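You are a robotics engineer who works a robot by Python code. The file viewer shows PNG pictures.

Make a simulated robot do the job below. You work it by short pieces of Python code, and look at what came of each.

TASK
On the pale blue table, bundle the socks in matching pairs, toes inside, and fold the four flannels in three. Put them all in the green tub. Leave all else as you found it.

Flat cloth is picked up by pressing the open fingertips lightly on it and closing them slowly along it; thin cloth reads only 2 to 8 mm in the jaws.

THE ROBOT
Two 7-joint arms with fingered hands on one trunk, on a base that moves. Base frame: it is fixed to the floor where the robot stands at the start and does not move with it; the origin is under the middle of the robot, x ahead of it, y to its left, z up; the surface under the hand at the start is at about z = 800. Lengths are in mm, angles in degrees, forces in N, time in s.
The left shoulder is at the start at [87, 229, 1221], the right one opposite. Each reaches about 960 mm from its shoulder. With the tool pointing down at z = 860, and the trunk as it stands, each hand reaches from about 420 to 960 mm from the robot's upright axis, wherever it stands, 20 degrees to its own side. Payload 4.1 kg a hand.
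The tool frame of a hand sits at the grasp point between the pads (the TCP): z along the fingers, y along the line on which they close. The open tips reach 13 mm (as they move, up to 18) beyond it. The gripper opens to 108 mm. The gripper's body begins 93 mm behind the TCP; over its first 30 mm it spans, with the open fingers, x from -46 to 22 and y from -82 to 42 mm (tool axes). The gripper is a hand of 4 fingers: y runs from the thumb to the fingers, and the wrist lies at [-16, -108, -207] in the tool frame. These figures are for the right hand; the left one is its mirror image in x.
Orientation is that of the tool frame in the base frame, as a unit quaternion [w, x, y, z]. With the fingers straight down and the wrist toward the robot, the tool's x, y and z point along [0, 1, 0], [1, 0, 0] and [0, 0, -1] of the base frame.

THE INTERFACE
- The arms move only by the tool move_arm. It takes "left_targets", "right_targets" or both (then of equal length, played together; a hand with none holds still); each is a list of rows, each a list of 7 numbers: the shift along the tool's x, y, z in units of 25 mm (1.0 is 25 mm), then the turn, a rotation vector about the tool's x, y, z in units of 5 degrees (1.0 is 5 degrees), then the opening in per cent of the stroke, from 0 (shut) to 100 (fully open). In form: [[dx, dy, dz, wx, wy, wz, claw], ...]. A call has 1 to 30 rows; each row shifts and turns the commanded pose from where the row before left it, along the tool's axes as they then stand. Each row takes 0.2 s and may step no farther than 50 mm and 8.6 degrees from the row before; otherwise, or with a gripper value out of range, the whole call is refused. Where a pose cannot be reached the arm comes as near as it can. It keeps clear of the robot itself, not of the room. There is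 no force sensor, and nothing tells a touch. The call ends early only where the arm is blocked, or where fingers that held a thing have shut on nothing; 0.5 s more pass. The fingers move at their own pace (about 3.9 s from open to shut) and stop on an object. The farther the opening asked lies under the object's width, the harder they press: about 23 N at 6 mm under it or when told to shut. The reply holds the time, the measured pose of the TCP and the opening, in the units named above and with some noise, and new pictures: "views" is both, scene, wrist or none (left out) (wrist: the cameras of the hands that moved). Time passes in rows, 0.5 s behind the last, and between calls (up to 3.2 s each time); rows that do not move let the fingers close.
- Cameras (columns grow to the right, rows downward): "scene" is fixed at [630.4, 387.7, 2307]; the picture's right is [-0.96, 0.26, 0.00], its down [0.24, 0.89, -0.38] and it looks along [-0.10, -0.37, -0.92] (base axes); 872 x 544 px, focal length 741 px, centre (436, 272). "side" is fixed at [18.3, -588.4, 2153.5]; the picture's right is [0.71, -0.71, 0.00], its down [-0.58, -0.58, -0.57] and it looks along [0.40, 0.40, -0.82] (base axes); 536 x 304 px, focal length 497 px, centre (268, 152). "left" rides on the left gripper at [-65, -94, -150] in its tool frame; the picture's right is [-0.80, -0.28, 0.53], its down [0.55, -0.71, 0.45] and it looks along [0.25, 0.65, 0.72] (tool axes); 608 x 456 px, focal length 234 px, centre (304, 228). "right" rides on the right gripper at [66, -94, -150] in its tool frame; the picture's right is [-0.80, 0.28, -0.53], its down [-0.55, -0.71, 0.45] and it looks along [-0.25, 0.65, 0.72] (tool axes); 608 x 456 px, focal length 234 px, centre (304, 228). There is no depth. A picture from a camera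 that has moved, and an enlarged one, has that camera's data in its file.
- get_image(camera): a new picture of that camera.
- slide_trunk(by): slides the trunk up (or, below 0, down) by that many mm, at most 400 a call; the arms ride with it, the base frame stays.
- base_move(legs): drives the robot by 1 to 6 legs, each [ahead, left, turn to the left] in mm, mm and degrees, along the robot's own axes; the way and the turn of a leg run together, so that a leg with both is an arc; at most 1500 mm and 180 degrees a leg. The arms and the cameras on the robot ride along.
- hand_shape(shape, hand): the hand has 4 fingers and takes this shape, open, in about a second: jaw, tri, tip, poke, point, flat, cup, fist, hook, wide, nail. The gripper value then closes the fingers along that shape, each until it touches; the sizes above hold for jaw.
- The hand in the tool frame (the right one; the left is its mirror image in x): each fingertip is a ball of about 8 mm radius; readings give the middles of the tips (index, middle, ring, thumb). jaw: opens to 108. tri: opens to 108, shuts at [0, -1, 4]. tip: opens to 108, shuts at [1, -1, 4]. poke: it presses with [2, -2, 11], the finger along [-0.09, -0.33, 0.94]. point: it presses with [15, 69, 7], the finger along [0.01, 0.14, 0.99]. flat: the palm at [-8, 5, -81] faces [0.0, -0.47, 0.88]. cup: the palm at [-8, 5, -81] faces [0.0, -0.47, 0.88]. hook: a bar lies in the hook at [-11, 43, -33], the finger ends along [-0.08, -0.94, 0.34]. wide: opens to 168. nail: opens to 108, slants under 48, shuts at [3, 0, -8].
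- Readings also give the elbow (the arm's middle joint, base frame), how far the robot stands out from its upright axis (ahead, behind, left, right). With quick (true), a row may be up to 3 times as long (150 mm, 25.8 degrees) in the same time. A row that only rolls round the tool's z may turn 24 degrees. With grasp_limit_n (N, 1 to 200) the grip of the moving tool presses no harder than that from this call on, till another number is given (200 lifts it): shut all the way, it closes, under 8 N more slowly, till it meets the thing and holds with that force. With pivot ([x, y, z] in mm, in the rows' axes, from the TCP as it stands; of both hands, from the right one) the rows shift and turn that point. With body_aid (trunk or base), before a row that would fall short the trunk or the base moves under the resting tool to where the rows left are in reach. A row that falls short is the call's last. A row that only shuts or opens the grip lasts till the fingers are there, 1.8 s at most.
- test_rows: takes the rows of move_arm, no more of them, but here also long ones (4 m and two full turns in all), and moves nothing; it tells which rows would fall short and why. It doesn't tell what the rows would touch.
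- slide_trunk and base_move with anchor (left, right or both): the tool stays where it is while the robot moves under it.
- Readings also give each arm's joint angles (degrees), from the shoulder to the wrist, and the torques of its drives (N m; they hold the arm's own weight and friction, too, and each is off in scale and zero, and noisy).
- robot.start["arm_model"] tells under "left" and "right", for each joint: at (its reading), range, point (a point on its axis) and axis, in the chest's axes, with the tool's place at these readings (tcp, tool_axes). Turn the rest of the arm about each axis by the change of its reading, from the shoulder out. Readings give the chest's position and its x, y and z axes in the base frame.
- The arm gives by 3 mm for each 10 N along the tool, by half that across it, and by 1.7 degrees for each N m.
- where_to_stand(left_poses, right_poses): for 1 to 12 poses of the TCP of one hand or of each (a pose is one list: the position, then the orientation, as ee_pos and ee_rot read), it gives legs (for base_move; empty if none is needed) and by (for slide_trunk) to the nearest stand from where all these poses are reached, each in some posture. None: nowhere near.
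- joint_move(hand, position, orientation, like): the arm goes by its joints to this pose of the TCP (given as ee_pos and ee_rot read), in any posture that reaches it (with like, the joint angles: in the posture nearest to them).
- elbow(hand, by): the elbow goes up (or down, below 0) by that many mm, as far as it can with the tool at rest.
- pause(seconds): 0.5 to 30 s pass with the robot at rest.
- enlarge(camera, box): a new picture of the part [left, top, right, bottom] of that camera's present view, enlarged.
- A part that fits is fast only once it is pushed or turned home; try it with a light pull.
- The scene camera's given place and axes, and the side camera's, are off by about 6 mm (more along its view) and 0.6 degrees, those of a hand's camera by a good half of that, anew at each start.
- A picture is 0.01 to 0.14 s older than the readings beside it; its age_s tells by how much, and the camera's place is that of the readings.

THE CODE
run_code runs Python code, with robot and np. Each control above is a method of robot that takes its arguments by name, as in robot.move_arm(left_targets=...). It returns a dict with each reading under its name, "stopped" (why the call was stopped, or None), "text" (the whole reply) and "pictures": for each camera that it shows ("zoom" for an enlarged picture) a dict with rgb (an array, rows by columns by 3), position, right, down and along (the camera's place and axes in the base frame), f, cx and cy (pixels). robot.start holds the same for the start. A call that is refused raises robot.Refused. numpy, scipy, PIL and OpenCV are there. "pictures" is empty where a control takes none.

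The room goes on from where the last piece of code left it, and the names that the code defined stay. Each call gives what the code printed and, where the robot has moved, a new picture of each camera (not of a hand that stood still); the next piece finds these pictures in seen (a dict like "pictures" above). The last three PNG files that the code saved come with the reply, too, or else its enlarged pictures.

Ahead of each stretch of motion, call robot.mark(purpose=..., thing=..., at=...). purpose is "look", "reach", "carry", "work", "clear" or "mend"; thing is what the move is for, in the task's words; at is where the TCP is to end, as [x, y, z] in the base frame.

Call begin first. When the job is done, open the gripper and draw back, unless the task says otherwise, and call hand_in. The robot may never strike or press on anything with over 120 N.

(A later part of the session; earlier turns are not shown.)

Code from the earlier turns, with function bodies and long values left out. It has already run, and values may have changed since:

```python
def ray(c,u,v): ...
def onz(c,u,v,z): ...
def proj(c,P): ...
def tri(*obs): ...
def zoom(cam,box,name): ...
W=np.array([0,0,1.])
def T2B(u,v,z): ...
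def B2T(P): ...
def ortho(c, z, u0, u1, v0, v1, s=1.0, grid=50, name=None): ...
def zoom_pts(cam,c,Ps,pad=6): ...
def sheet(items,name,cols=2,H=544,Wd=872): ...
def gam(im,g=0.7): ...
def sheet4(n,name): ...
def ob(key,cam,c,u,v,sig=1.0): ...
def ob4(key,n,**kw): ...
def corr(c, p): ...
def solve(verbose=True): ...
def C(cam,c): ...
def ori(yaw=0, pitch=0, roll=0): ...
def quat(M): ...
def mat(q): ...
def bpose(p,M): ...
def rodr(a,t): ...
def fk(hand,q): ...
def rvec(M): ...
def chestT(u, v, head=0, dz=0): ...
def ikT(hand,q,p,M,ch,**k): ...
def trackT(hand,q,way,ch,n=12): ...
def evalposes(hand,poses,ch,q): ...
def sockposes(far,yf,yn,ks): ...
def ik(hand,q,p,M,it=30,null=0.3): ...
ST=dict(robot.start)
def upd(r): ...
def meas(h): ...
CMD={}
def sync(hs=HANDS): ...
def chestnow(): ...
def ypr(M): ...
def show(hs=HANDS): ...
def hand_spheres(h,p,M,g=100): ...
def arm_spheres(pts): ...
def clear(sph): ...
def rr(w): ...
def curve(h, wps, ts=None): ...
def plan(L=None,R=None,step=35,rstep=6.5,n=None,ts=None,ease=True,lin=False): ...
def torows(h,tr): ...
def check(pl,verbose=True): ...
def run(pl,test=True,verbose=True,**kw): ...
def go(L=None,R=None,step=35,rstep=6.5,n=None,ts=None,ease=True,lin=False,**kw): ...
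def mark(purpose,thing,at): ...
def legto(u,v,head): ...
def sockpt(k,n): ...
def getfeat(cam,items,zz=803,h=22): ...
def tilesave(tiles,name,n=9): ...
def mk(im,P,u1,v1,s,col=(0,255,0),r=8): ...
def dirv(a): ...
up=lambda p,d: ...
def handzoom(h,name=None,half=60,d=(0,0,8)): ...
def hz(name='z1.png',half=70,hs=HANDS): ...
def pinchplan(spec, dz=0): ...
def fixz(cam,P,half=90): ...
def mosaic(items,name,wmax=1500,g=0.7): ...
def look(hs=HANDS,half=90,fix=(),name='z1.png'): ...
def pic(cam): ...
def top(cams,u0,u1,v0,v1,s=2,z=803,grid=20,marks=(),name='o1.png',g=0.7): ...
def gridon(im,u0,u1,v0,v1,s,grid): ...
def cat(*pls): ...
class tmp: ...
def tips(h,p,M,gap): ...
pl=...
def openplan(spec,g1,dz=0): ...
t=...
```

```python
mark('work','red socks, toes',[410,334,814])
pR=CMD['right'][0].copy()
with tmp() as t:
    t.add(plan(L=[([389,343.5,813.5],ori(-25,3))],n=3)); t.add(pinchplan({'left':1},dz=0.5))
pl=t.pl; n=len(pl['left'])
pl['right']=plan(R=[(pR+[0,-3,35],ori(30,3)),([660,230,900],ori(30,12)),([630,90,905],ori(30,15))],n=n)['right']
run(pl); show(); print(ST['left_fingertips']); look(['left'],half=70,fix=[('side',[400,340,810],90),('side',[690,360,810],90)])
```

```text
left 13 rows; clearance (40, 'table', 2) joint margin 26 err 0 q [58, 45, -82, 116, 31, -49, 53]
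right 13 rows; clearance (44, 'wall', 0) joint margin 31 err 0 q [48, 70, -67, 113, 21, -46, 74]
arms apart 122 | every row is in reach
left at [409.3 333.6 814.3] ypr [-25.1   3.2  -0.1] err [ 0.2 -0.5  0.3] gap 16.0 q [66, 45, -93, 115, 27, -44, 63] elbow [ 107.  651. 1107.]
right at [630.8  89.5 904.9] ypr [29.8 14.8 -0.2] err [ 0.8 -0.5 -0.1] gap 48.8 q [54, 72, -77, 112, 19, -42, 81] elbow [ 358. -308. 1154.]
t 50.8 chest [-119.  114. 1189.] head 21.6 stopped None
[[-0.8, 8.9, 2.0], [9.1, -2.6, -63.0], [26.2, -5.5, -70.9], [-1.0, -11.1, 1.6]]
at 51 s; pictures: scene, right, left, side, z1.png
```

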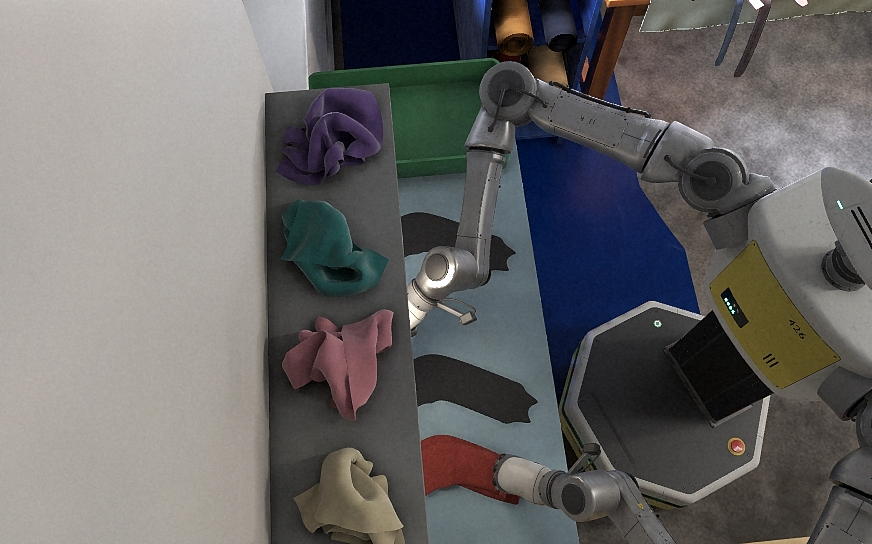

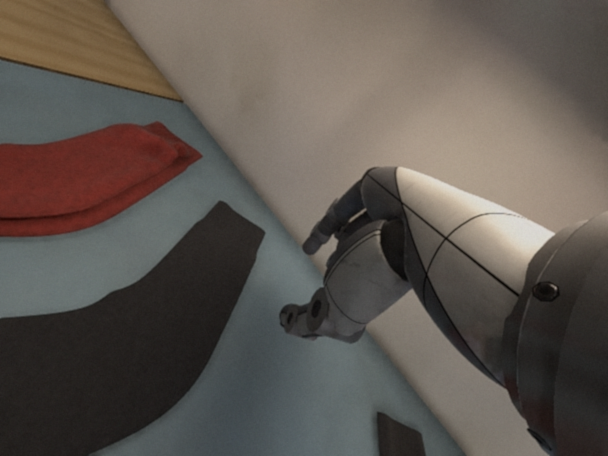

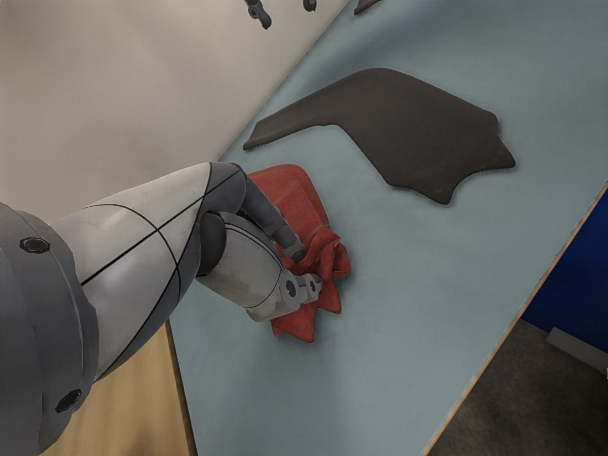

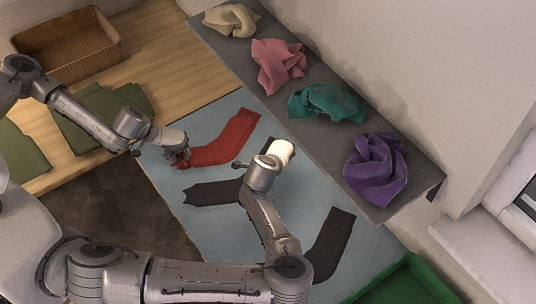

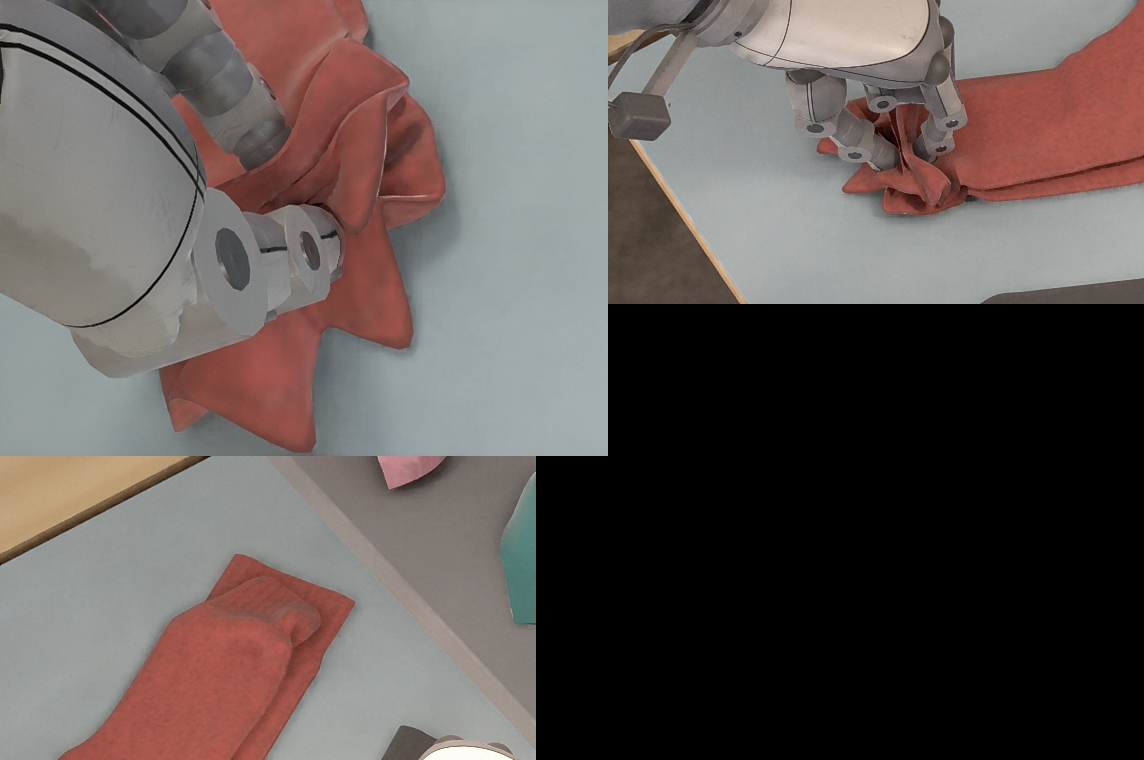

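```python
mark('work','red socks, first fold',[528,288,832])
d=dirv(-21); p0=np.array([409,334,814.])
go(L=[(p0+d*8+W*28,ori(-25,2)),(p0+d*32+W*52,ori(-24,-3)),(p0+d*60+W*60,ori(-23,-10))],step=18); show(['left'])
look(['left'],half=90,fix=[('side',[470,320,830],110),('scene',[470,320,830],130)])
```

```text
left 7 rows; clearance (47, 'table', 0) joint margin 28 err 0 q [79, 37, -88, 105, 61, -55, 49]
arms apart 159 | every row is in reach
left at [465.5 311.9 874.5] ypr [-23.1  -9.9   0.1] err [ 0.5 -0.6  0.5] gap 16.0 q [85, 36, -96, 105, 61, -49, 54] elbow [ 186.  589. 1205.]
t 52.7 chest [-118.  114. 1191.] head 21.6 stopped None
at 53 s; pictures: scene, left, side, z1.png
```

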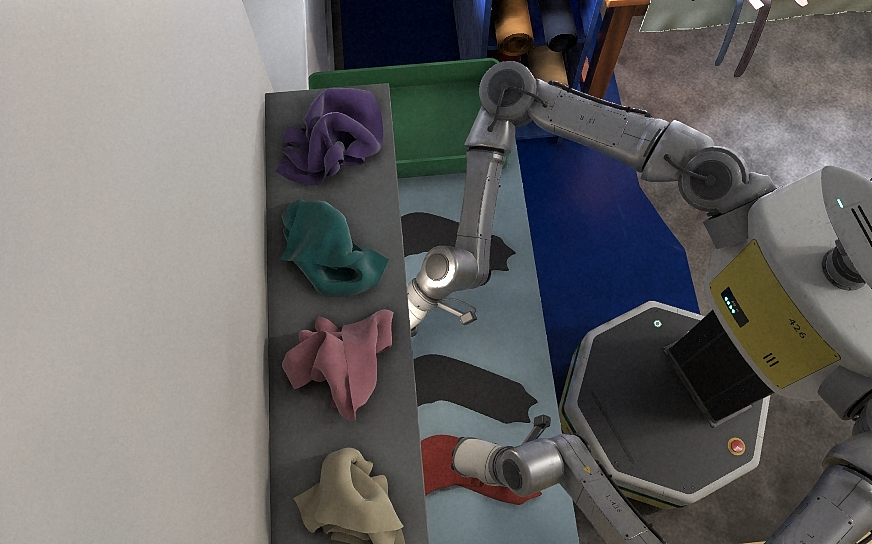

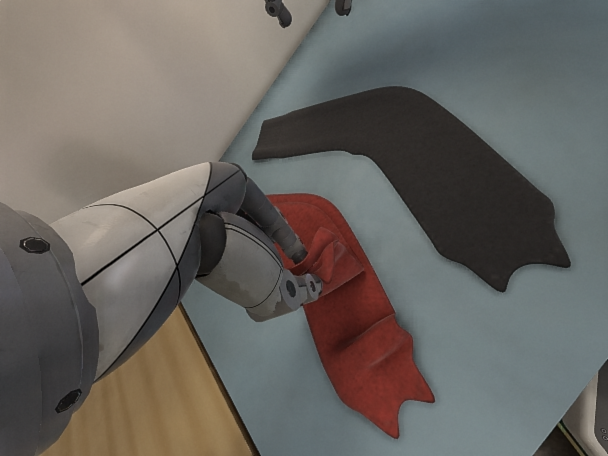

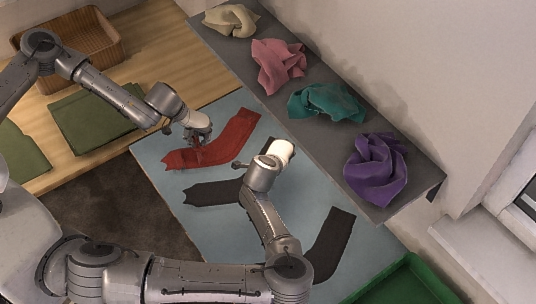

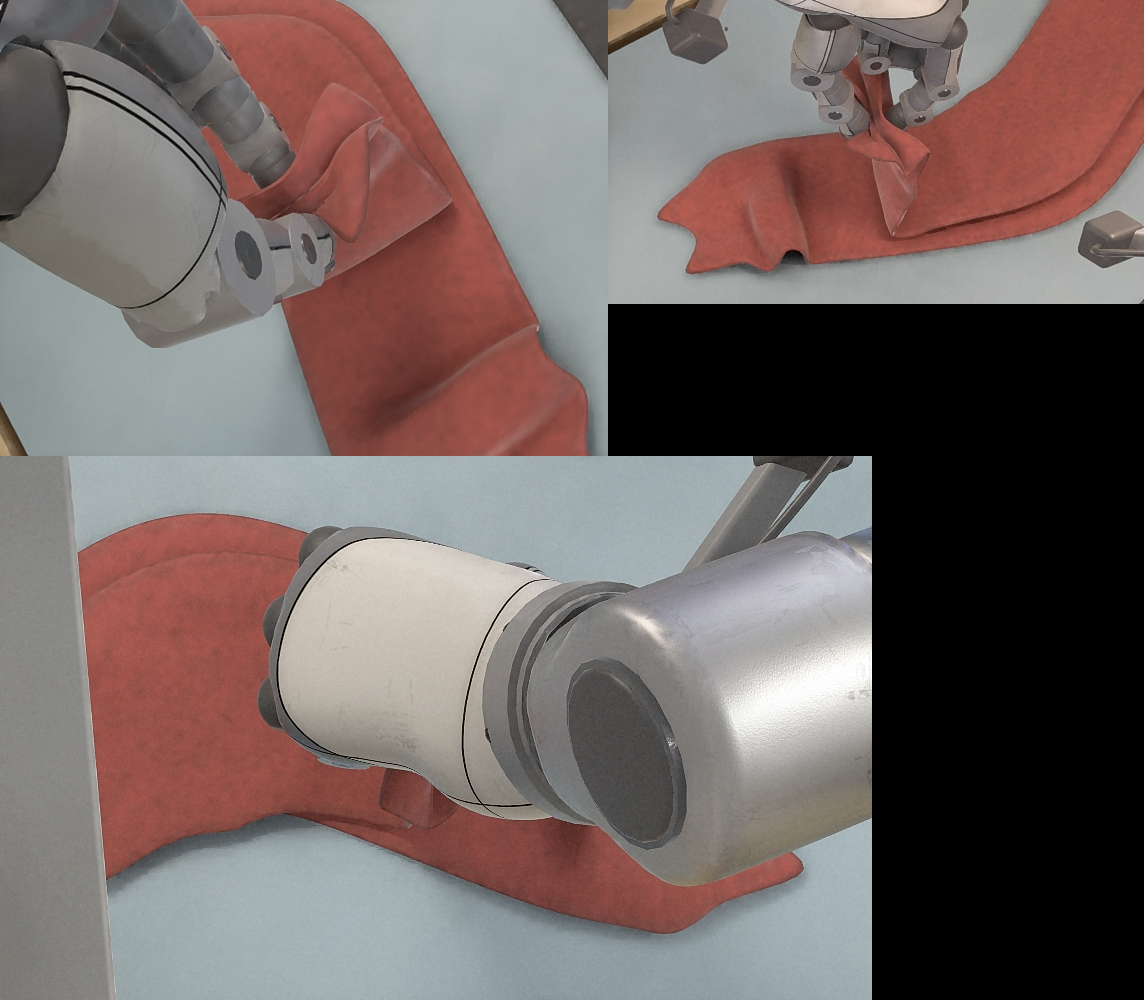

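```python
pe=np.array([533,292,829.])
with tmp() as t:
    t.add(plan(L=[(p0+d*98+W*48,ori(-22,-17)),(pe,ori(-22,-22))],step=18))
    t.add(plan(L=[(pe+d*5+W*3,None,25)],n=5,ease=False))
    t.add(plan(L=[(pe+W*45,ori(-22,-15),30),([440,330,880],ori(-25,-3),42),([393,350,845],ori(-25,0),42)],step=30))
run(t.pl); show(['left'])
top(['left','side','scene'],320,600,220,430,s=2)
```

```text
left 21 rows; clearance (39, 'table', 7) joint margin 24 err 0 q [59, 48, -79, 120, 38, -54, 50]
arms apart 95 | every row is in reach
left at [393.  349.  845.2] ypr [-25.    0.    0.3] err [ 0.  -1.   0.2] gap 42.3 q [72, 49, -95, 120, 34, -45, 63] elbow [ 106.  662. 1153.]
t 57.5 chest [-119.  115. 1190.] head 21.6 stopped None
at 57 s; pictures: scene, left, side, o1.png
```

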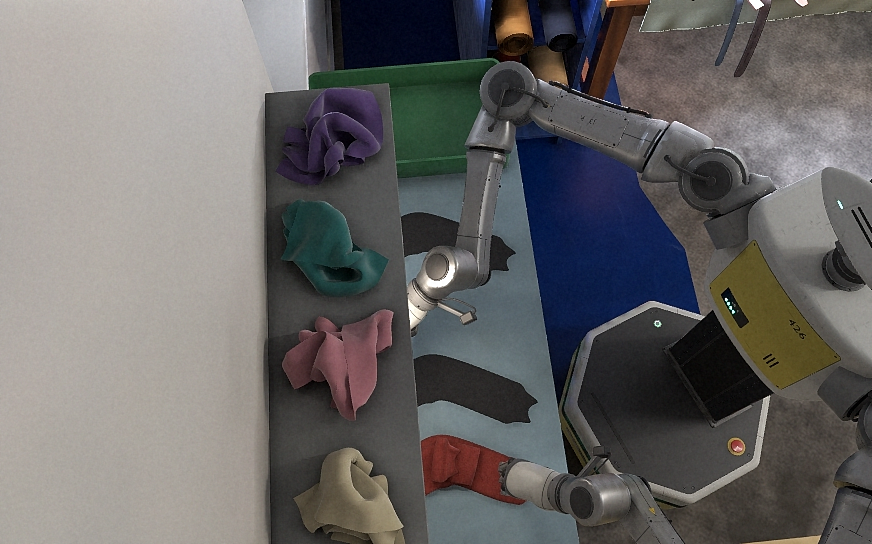

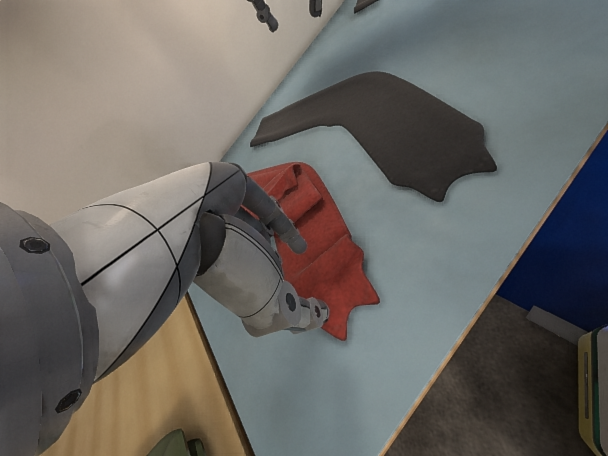

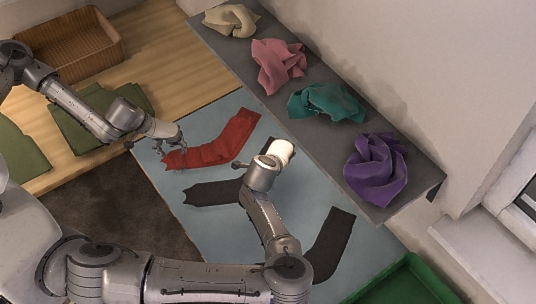

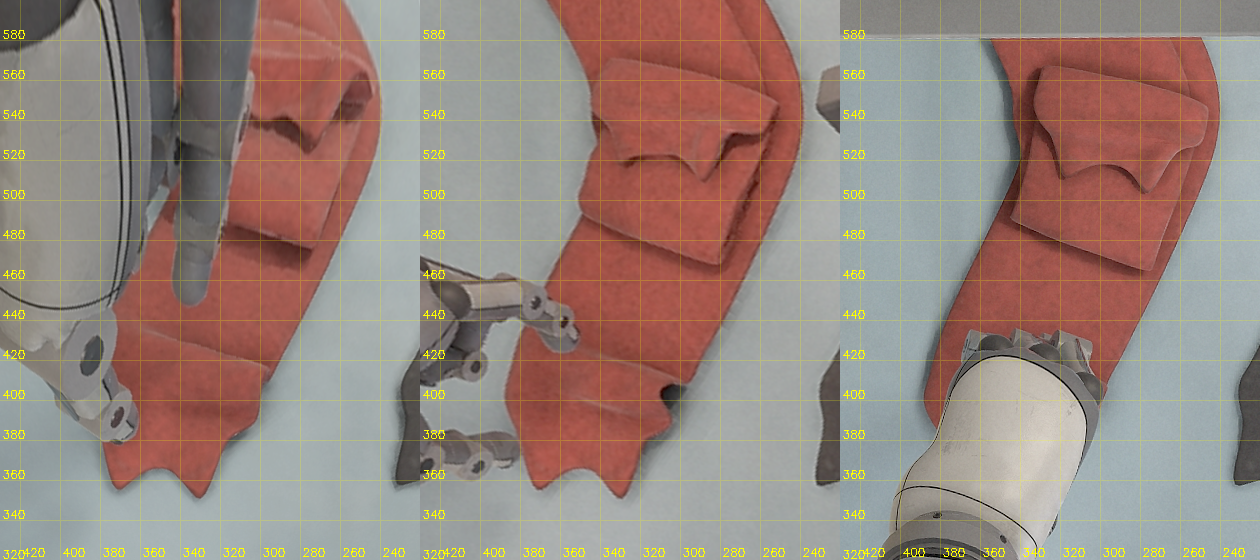

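```python
g=np.array([399,341,812.8])
mark('reach','lower red toe',g)
with tmp() as t:
    t.add(plan(L=[(up(g,10),ori(-20)),(g,)],ts=[2.5,2],n=5)); t.add(pinchplan({'left':1}))
run(t.pl); show(['left'])
if ST['left_finger_gap']>5:
    p0=CMD['left'][0].copy(); d=dirv(-20); pe=np.array([528,293,838.]); mark('work','red socks, first fold',pe)
    go(L=[(p0+d*6+W*28,ori(-20,2)),(p0+d*28+W*52,ori(-20,-3)),(p0+d*55+W*60,ori(-20,-10)),(p0+d*90+W*52,ori(-20,-17)),(pe,ori(-20,-22))],step=18); show(['left'])
look(['left'],half=90,fix=[('side',[500,310,830],110),('scene',[490,310,830],130)])
```

```text
left 15 rows; clearance (38, 'table', 14) joint margin 25 err 0 q [59, 42, -81, 114, 33, -54, 56]
arms apart 216 | every row is in reach
left at [418.5 333.2 813.4] ypr [-20.    0.1  -0.2] err [ 0.2 -0.8  0.6] gap 11.6 q [68, 43, -94, 113, 31, -48, 67] elbow [ 124.  640. 1115.]
t 60.9 chest [-119.  114. 1190.] head 21.6 stopped None
left 11 rows; clearance (45, 'table', 0) joint margin 29 err 0 q [81, 20, -85, 75, 77, -62, 33]
arms apart 96 | every row is in reach
left at [527.7 291.3 838.1] ypr [-20.2 -22.2  -0. ] err [-0.3 -1.7  0.1] gap 9.5 q [87, 19, -94, 76, 84, -56, 35] elbow [ 240.  488. 1181.]
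t 63.6 chest [-118.  114. 1188.] head 21.6 stopped None
at 64 s; pictures: scene, left, side, z1.png
```

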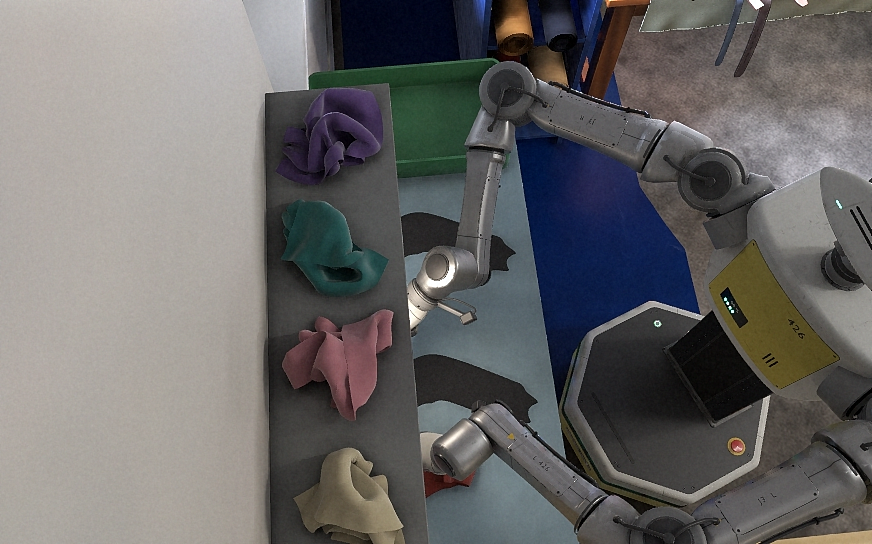

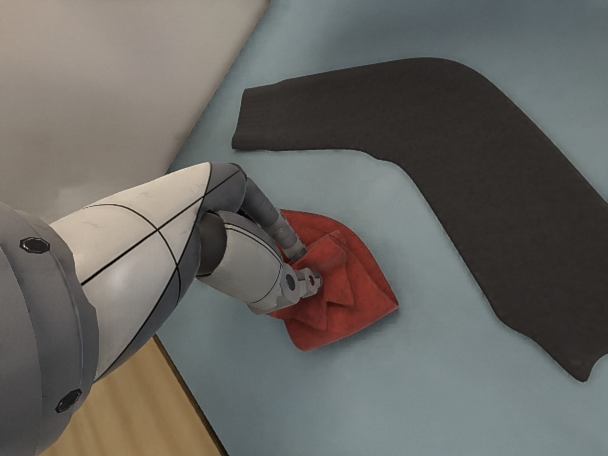

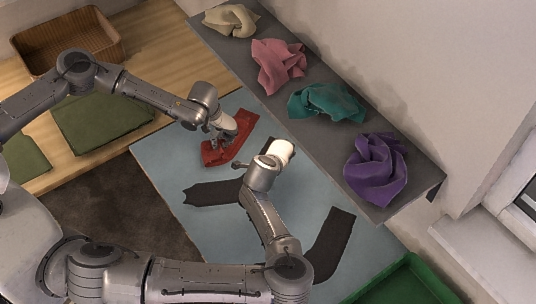

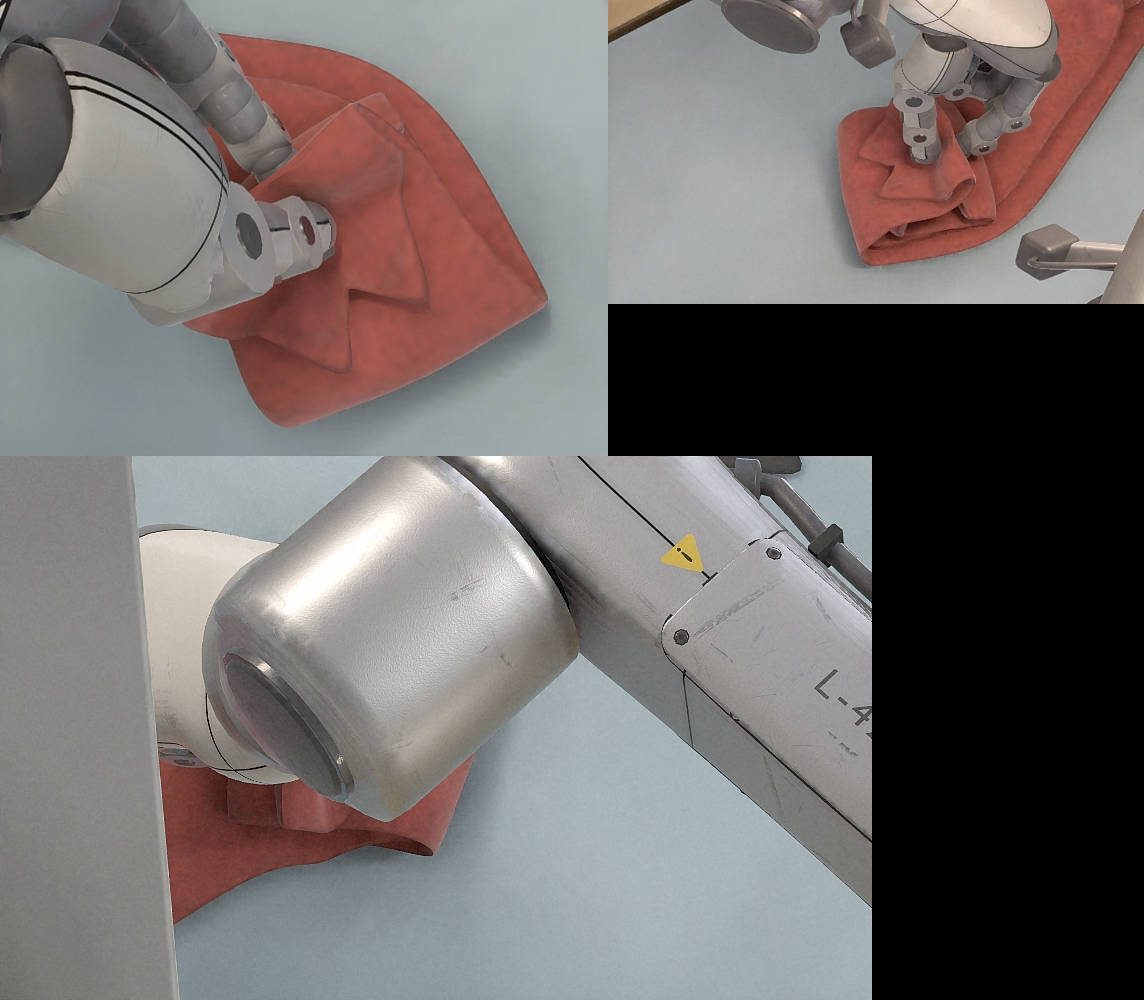

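```python
mark('reach','red socks, folded end',[475,312,815])
with tmp() as t:
    t.add(plan(L=[(pe+d*5+W*3,None,25)],n=5,ease=False))
    t.add(plan(L=[(pe+W*38,ori(-20,-14),32),([490,308,880],ori(-20,-3),45),([468,316,858],ori(-20,3),45)],step=30))
run(t.pl); show(['left'])
top(['left','side','scene'],400,620,220,400,s=2.4,z=810,name='o1.png')
it,o=look(['left'],half=90,fix=[('side',[510,310,820],80)])
```

```text
left 11 rows; clearance (48, 'table', 0) joint margin 35 err 0 q [67, 40, -83, 109, 37, -51, 58]
arms apart 94 | every row is in reach
left at [467.6 314.7 859.2] ypr [-20.1   3.    0.2] err [-0.4 -1.3  1.2] gap 46.6 q [76, 40, -94, 109, 35, -46, 68] elbow [ 155.  619. 1152.]
t 66.6 chest [-119.  114. 1190.] head 21.6 stopped None
at 67 s; pictures: scene, left, side, o1.png, z1.png
```

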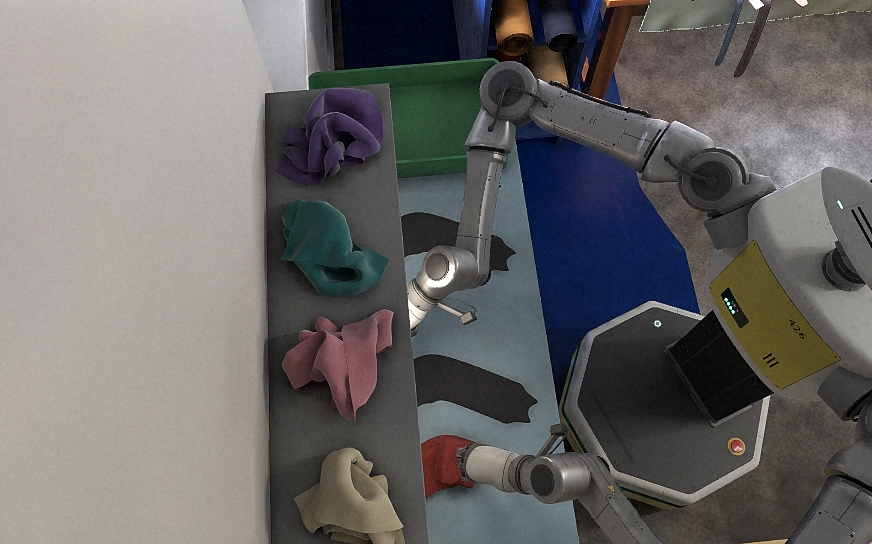

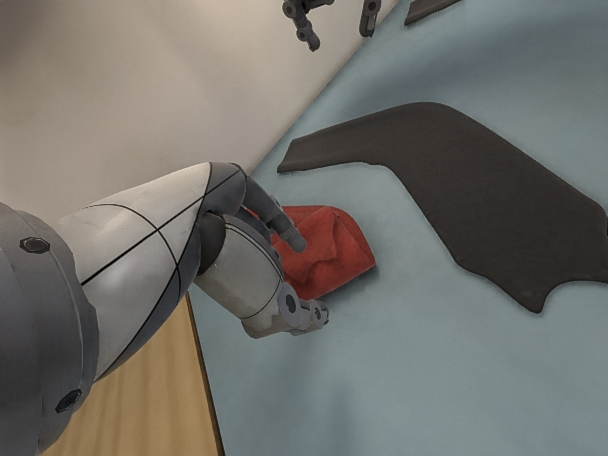

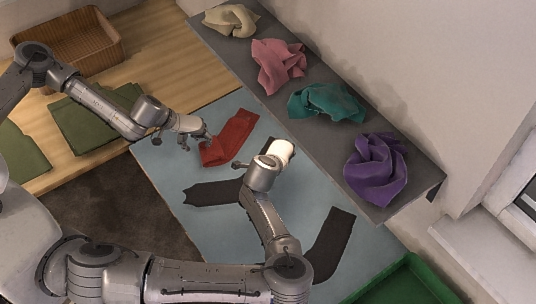

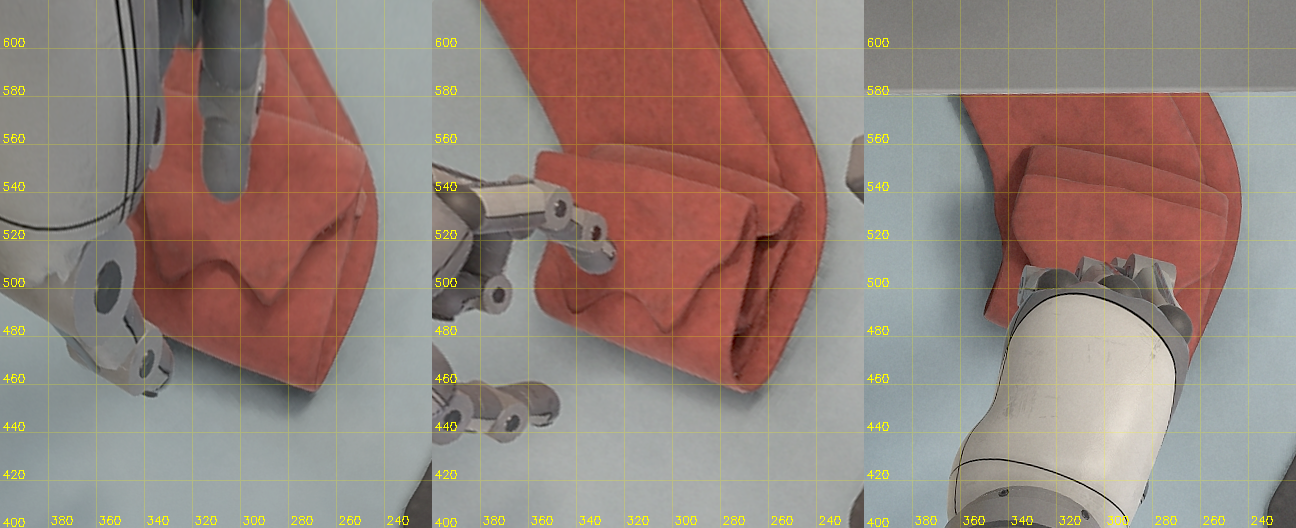

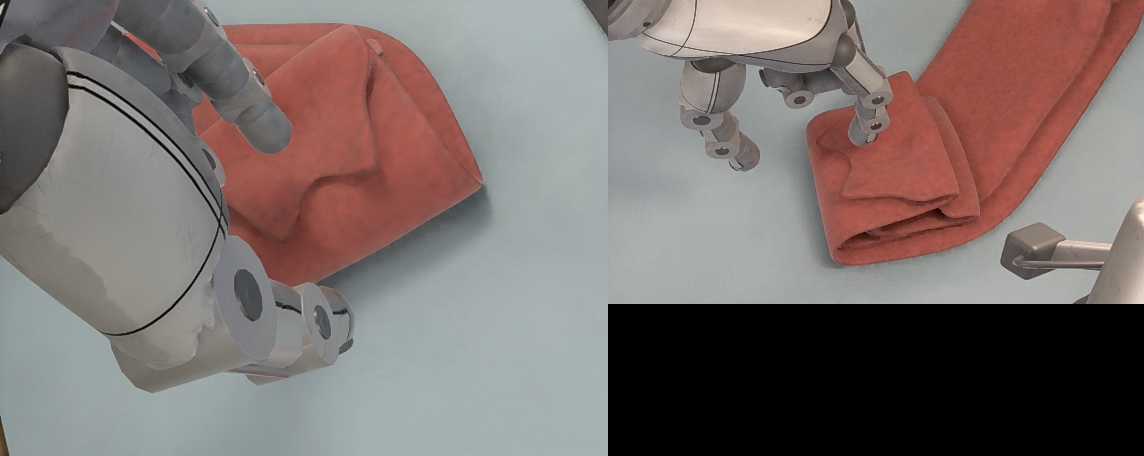

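```python
d=dirv(-20); g=np.array([472,308,821.])+d*11
with tmp() as t:
    t.add(plan(L=[(up(g,14)-d*3,ori(-20,17),38),(g,ori(-20,20),38)],ts=[3,2],n=6)); t.add(pinchplan({'left':.8},dz=-3.5))
run(t.pl); show(['left']); print(ST['left_fingertips'])
look(['left'],half=80,fix=[('side',[510,310,820],80)])
```

```text
left 15 rows; clearance (42, 'table', 8) joint margin 35 err 0 q [51, 35, -76, 101, 8, -40, 63]
arms apart 181 | every row is in reach
left at [495.9 298.7 818.8] ypr [-20.2  19.9  -0.1] err [-0.2 -0.5  1.3] gap 15.5 q [58, 36, -85, 101, 4, -38, 75] elbow [ 116.  612. 1038.]
t 70.1 chest [-119.  114. 1188.] head 21.6 stopped None
[[-0.2, 10.4, 3.0], [8.9, -1.3, -64.6], [27.6, -4.9, -71.7], [-1.0, -10.9, 1.6]]
at 70 s; pictures: scene, left, side, z1.png
```

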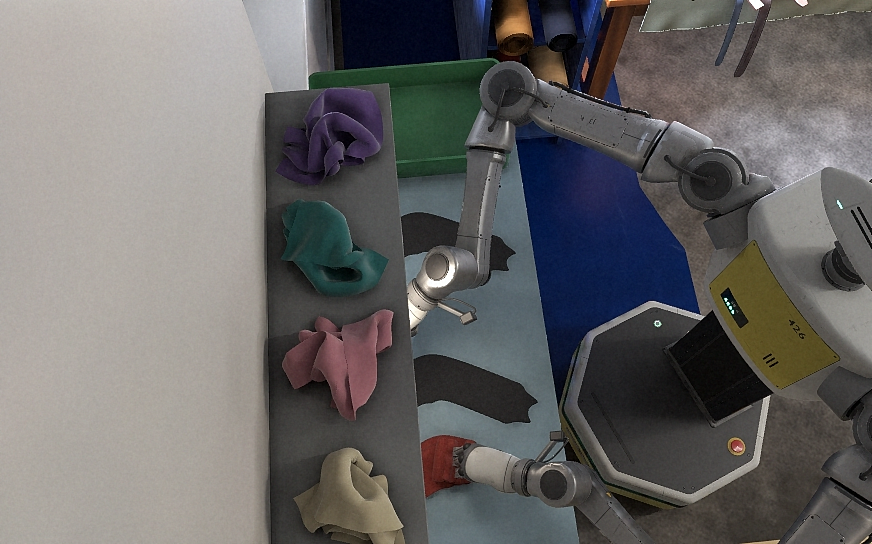

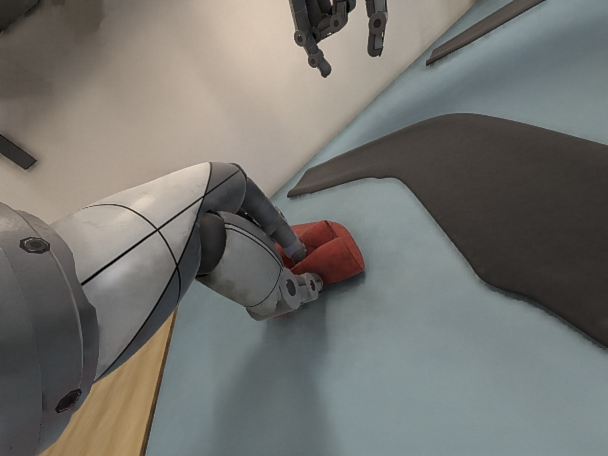

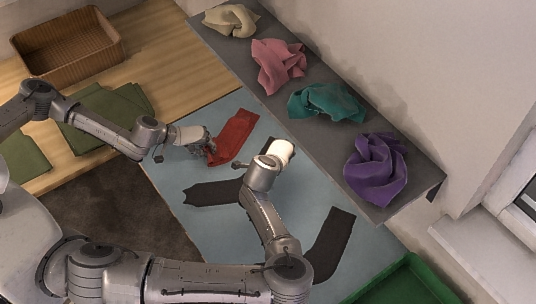

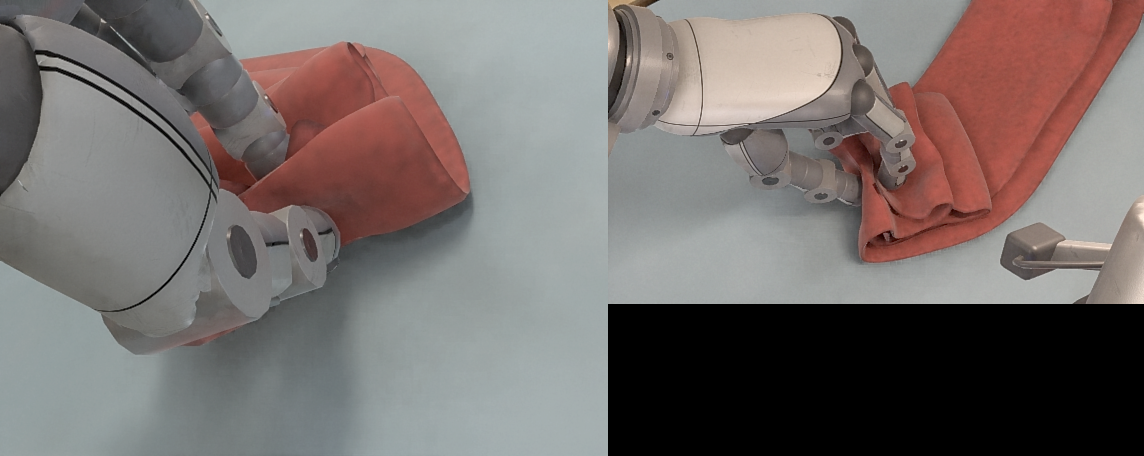

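```python
pe=np.array([603,322,842.]); mark('work','red socks, second fold',pe)
go(L=[([504,298,845],ori(-15,15)),([528,297,869],ori(-3,5)),([558,302,876],ori(8,-5))],step=16); show(['left'])
a=fixz('side',[550,310,830],90)
go(L=[([585,312,864],ori(18,-14)),(pe,ori(25,-20))],step=16); show(['left'])
mosaic([handzoom('left',half=90),a,fixz('side',[590,320,830],90),zoom_pts('right',pic('right'),[T2B(590+x,310+y,820) for x in(-90,90) for y in(-60,60)])],'z1.png',wmax=1250)
```

```text
left 8 rows; clearance (50, 'table', 0) joint margin 41 err 0 q [75, 24, -80, 87, 47, -69, 73]
arms apart 79 | every row is in reach
left at [558.3 300.9 876.5] ypr [ 8.2 -5.2 -0.2] err [ 0.3 -1.1  0.5] gap 12.6 q [79, 24, -84, 87, 50, -66, 76] elbow [ 217.  528. 1139.]
t 72.3 chest [-118.  114. 1188.] head 21.6 stopped None
left 6 rows; clearance (43, 'shelf', 3) joint margin 33 err 0 q [81, 10, -80, 52, 69, -70, 65]
arms apart 81 | every row is in reach
left at [602.6 321.4 843.2] ypr [ 24.8 -20.   -0. ] err [-0.4 -0.6  1.2] gap 12.6 q [81, 9, -81, 52, 69, -71, 66] elbow [ 248.  434. 1129.]
t 74.0 chest [-118.  114. 1188.] head 21.6 stopped None
at 74 s; pictures: scene, left, side, z1.png
```

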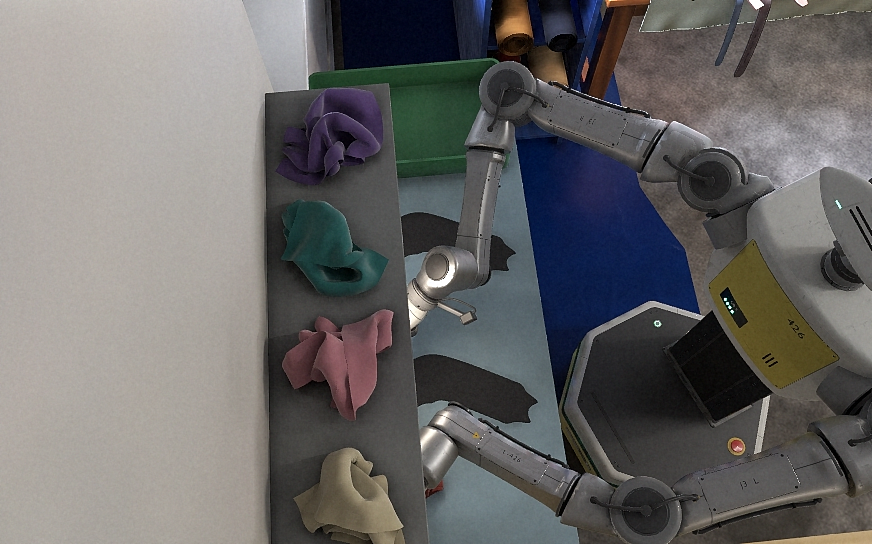

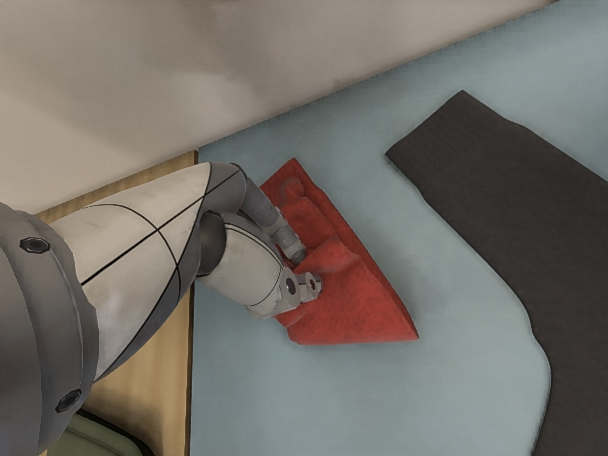

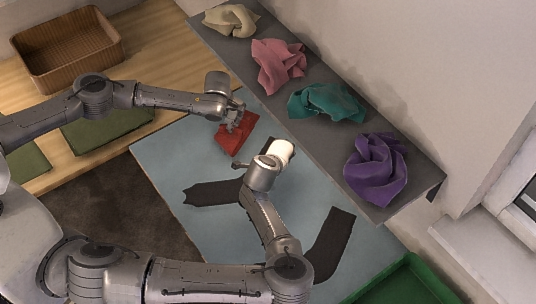

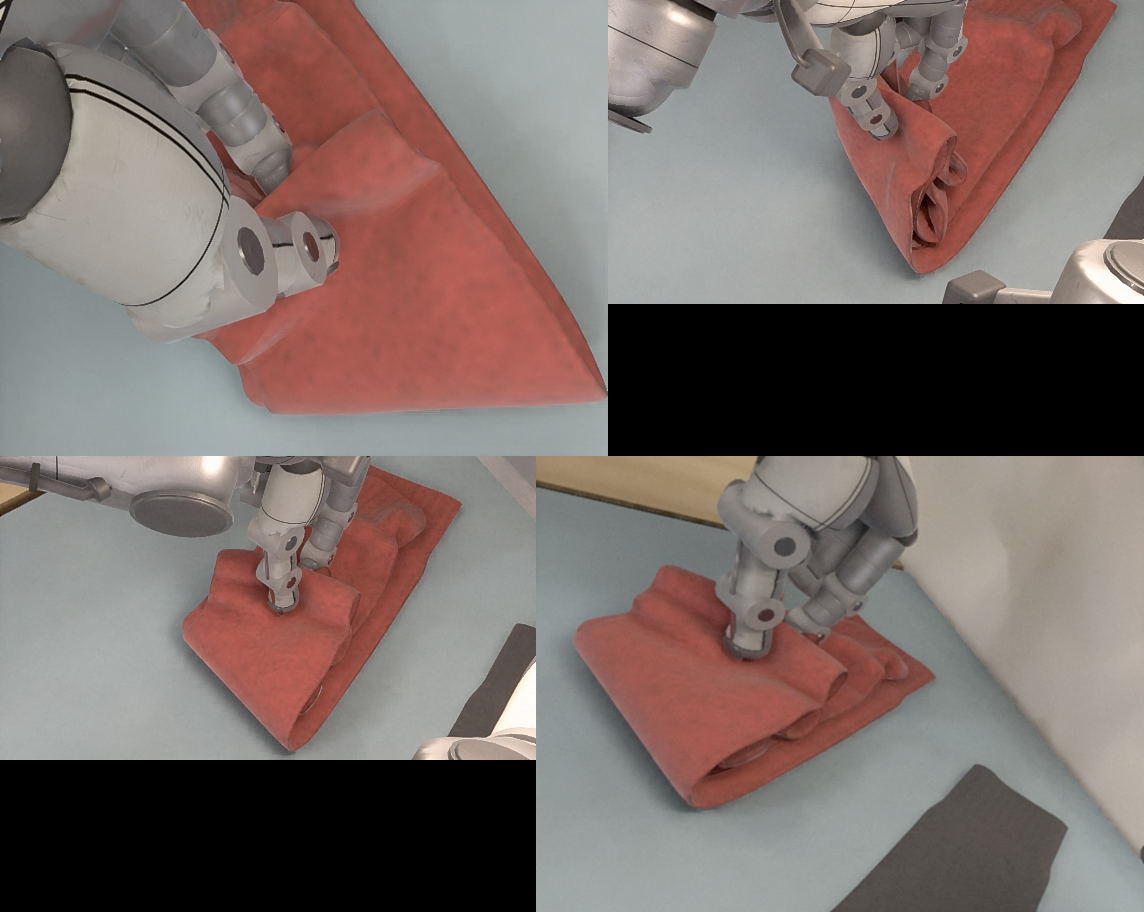

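```python
d=dirv(25); mark('reach','upper red cuff',[680,352,817])
with tmp() as t:
    t.add(plan(L=[(pe+d*8+W*3,ori(25,-16),25)],n=5,ease=False))
    t.add(plan(L=[(pe+d*15+W*28,ori(27,-8),32),([650,342,872],ori(30,0),36),([675,354,858],ori(30,0),36)],step=25))
run(t.pl); show(['left'])
top(['left','side','right'],500,770,220,440,s=2.4,z=807,name='o1.png')
mosaic([fixz('side',[640,340,820],90),zoom_pts('right',pic('right'),[T2B(630+x,330+y,820) for x in(-110,110) for y in(-60,60)])],'z1.png')
```

```text
left 11 rows; clearance (40, 'shelf', 6) joint margin 30 err 0 q [80, 7, -84, 45, 50, -61, 77]
arms apart 100 | every row is in reach
left at [675.5 353.3 858.6] ypr [30.  -0.1 -0.1] err [ 0.5 -0.7  0.6] gap 38.8 q [82, 6, -87, 44, 53, -60, 78] elbow [ 251.  411. 1124.]
t 76.7 chest [-118.  114. 1189.] head 21.6 stopped None
at 77 s; pictures: scene, left, side, o1.png, z1.png
```

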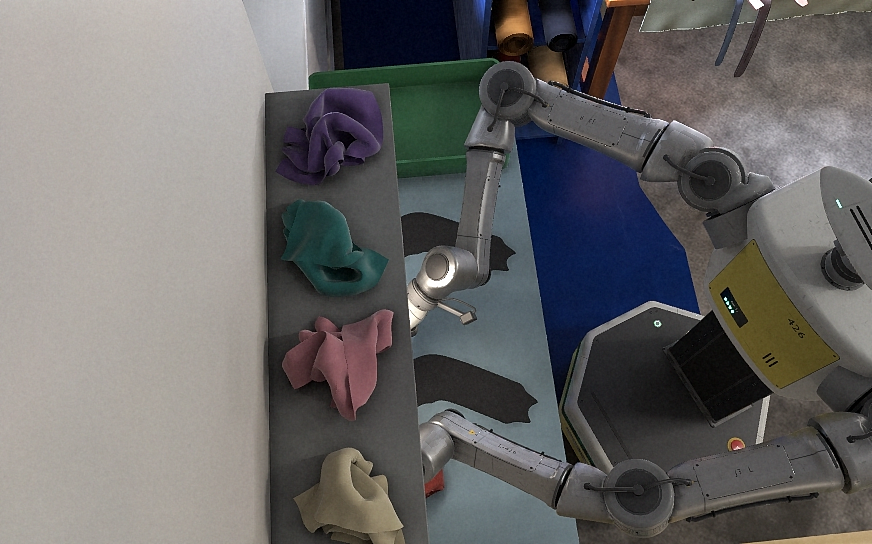

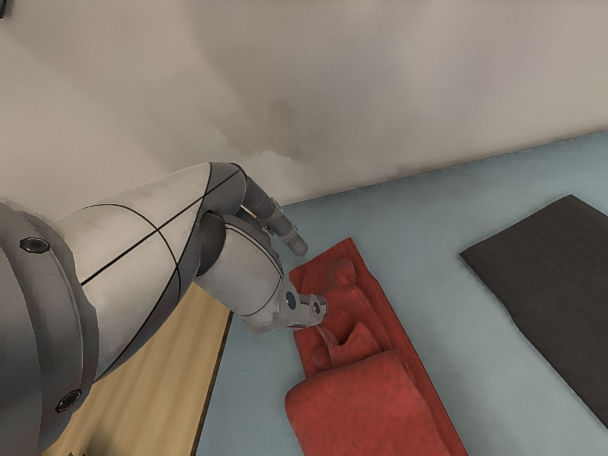

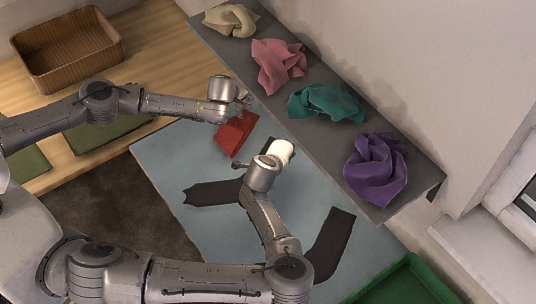

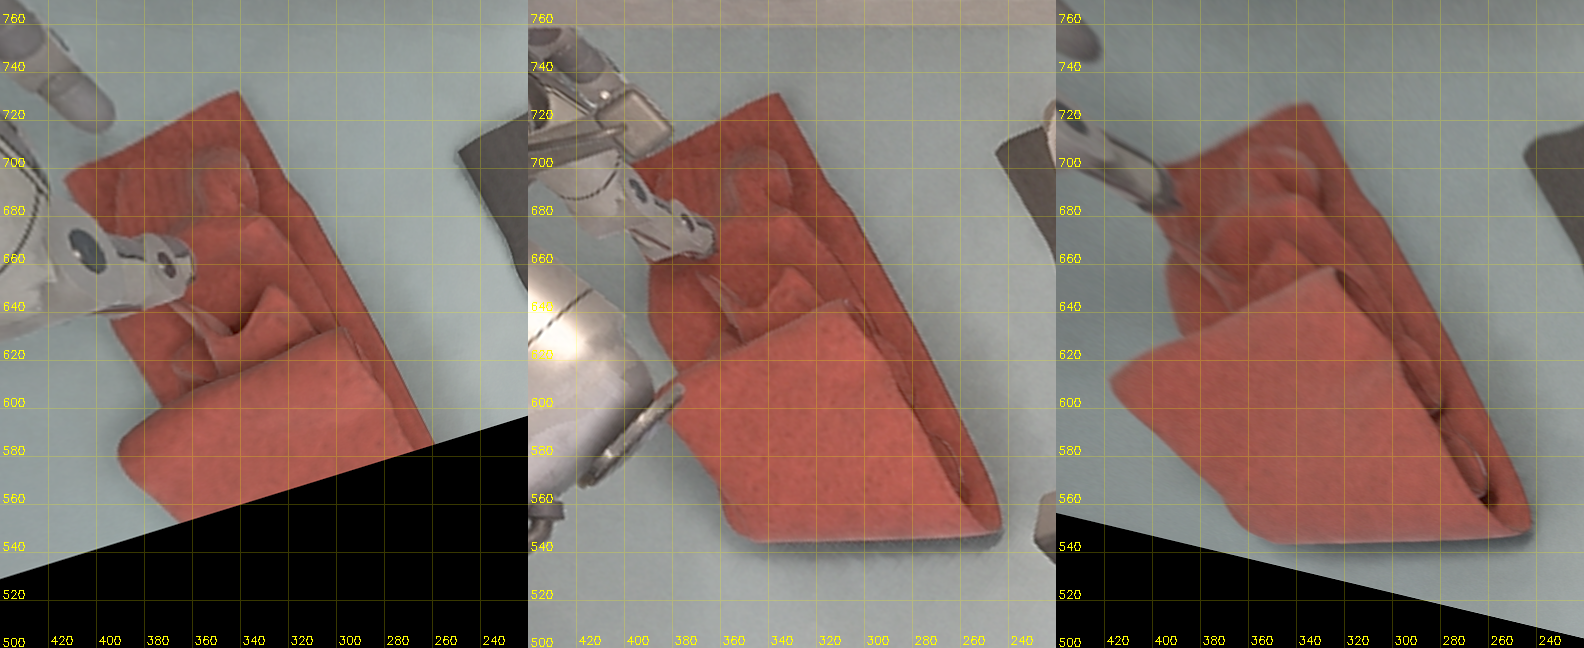

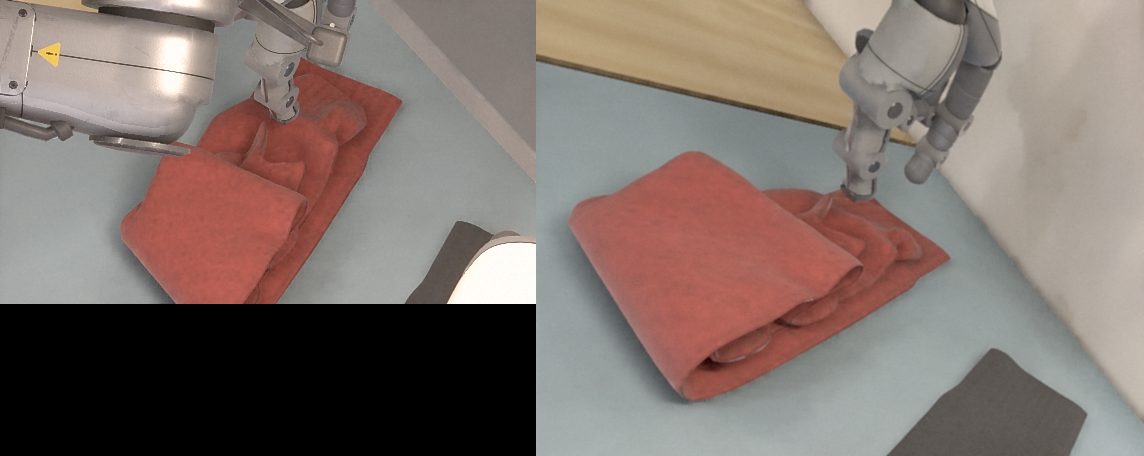

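```python
d=dirv(30); g=np.array([680,353,815.5])
with tmp() as t:
    t.add(plan(L=[(up(g,12),ori(30),32),(g,)],ts=[2.5,2],n=5)); t.add(pinchplan({'left':-.7}))
run(t.pl); show(['left']); a=[handzoom('left',half=80),fixz('side',[660,345,820],80)]
if ST['left_finger_gap']>5:
    p0=CMD['left'][0].copy(); mark('work','red socks, cuff fold',[615,322,852])
    go(L=[(p0-d*3+W*25,ori(30,0)),(p0-d*22+W*48,ori(30,8))],step=16); show(['left'])
mosaic(a+[handzoom('left',half=80),fixz('side',[650,340,830],80),zoom_pts('right',pic('right'),[T2B(630+x,330+y,830) for x in(-110,110) for y in(-60,60)])],'z1.png',wmax=1800)
```

```text
left 13 rows; clearance (40, 'table', 4) joint margin 22 err 0 q [76, 2, -82, 39, 46, -58, 76]
arms apart 96 | every row is in reach
left at [671.4 346.8 816.6] ypr [30.  -0.  -0.2] err [ 0.5 -0.9  1.1] gap 13.9 q [79, 2, -90, 39, 52, -56, 79] elbow [ 248.  393. 1100.]
t 79.8 chest [-118.  114. 1190.] head 21.6 stopped None
left 5 rows; clearance (47, 'table', 0) joint margin 27 err 0 q [77, 12, -86, 63, 35, -67, 92]
arms apart 87 | every row is in reach
left at [651.6 335.6 864.5] ypr [30.   8.1  0. ] err [-0.1 -1.1  1. ] gap 13.6 q [80, 12, -91, 63, 39, -66, 95] elbow [ 243.  454. 1124.]
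t 81.3 chest [-118.  114. 1189.] head 21.6 stopped None
at 82 s; pictures: scene, left, side, z1.png
```

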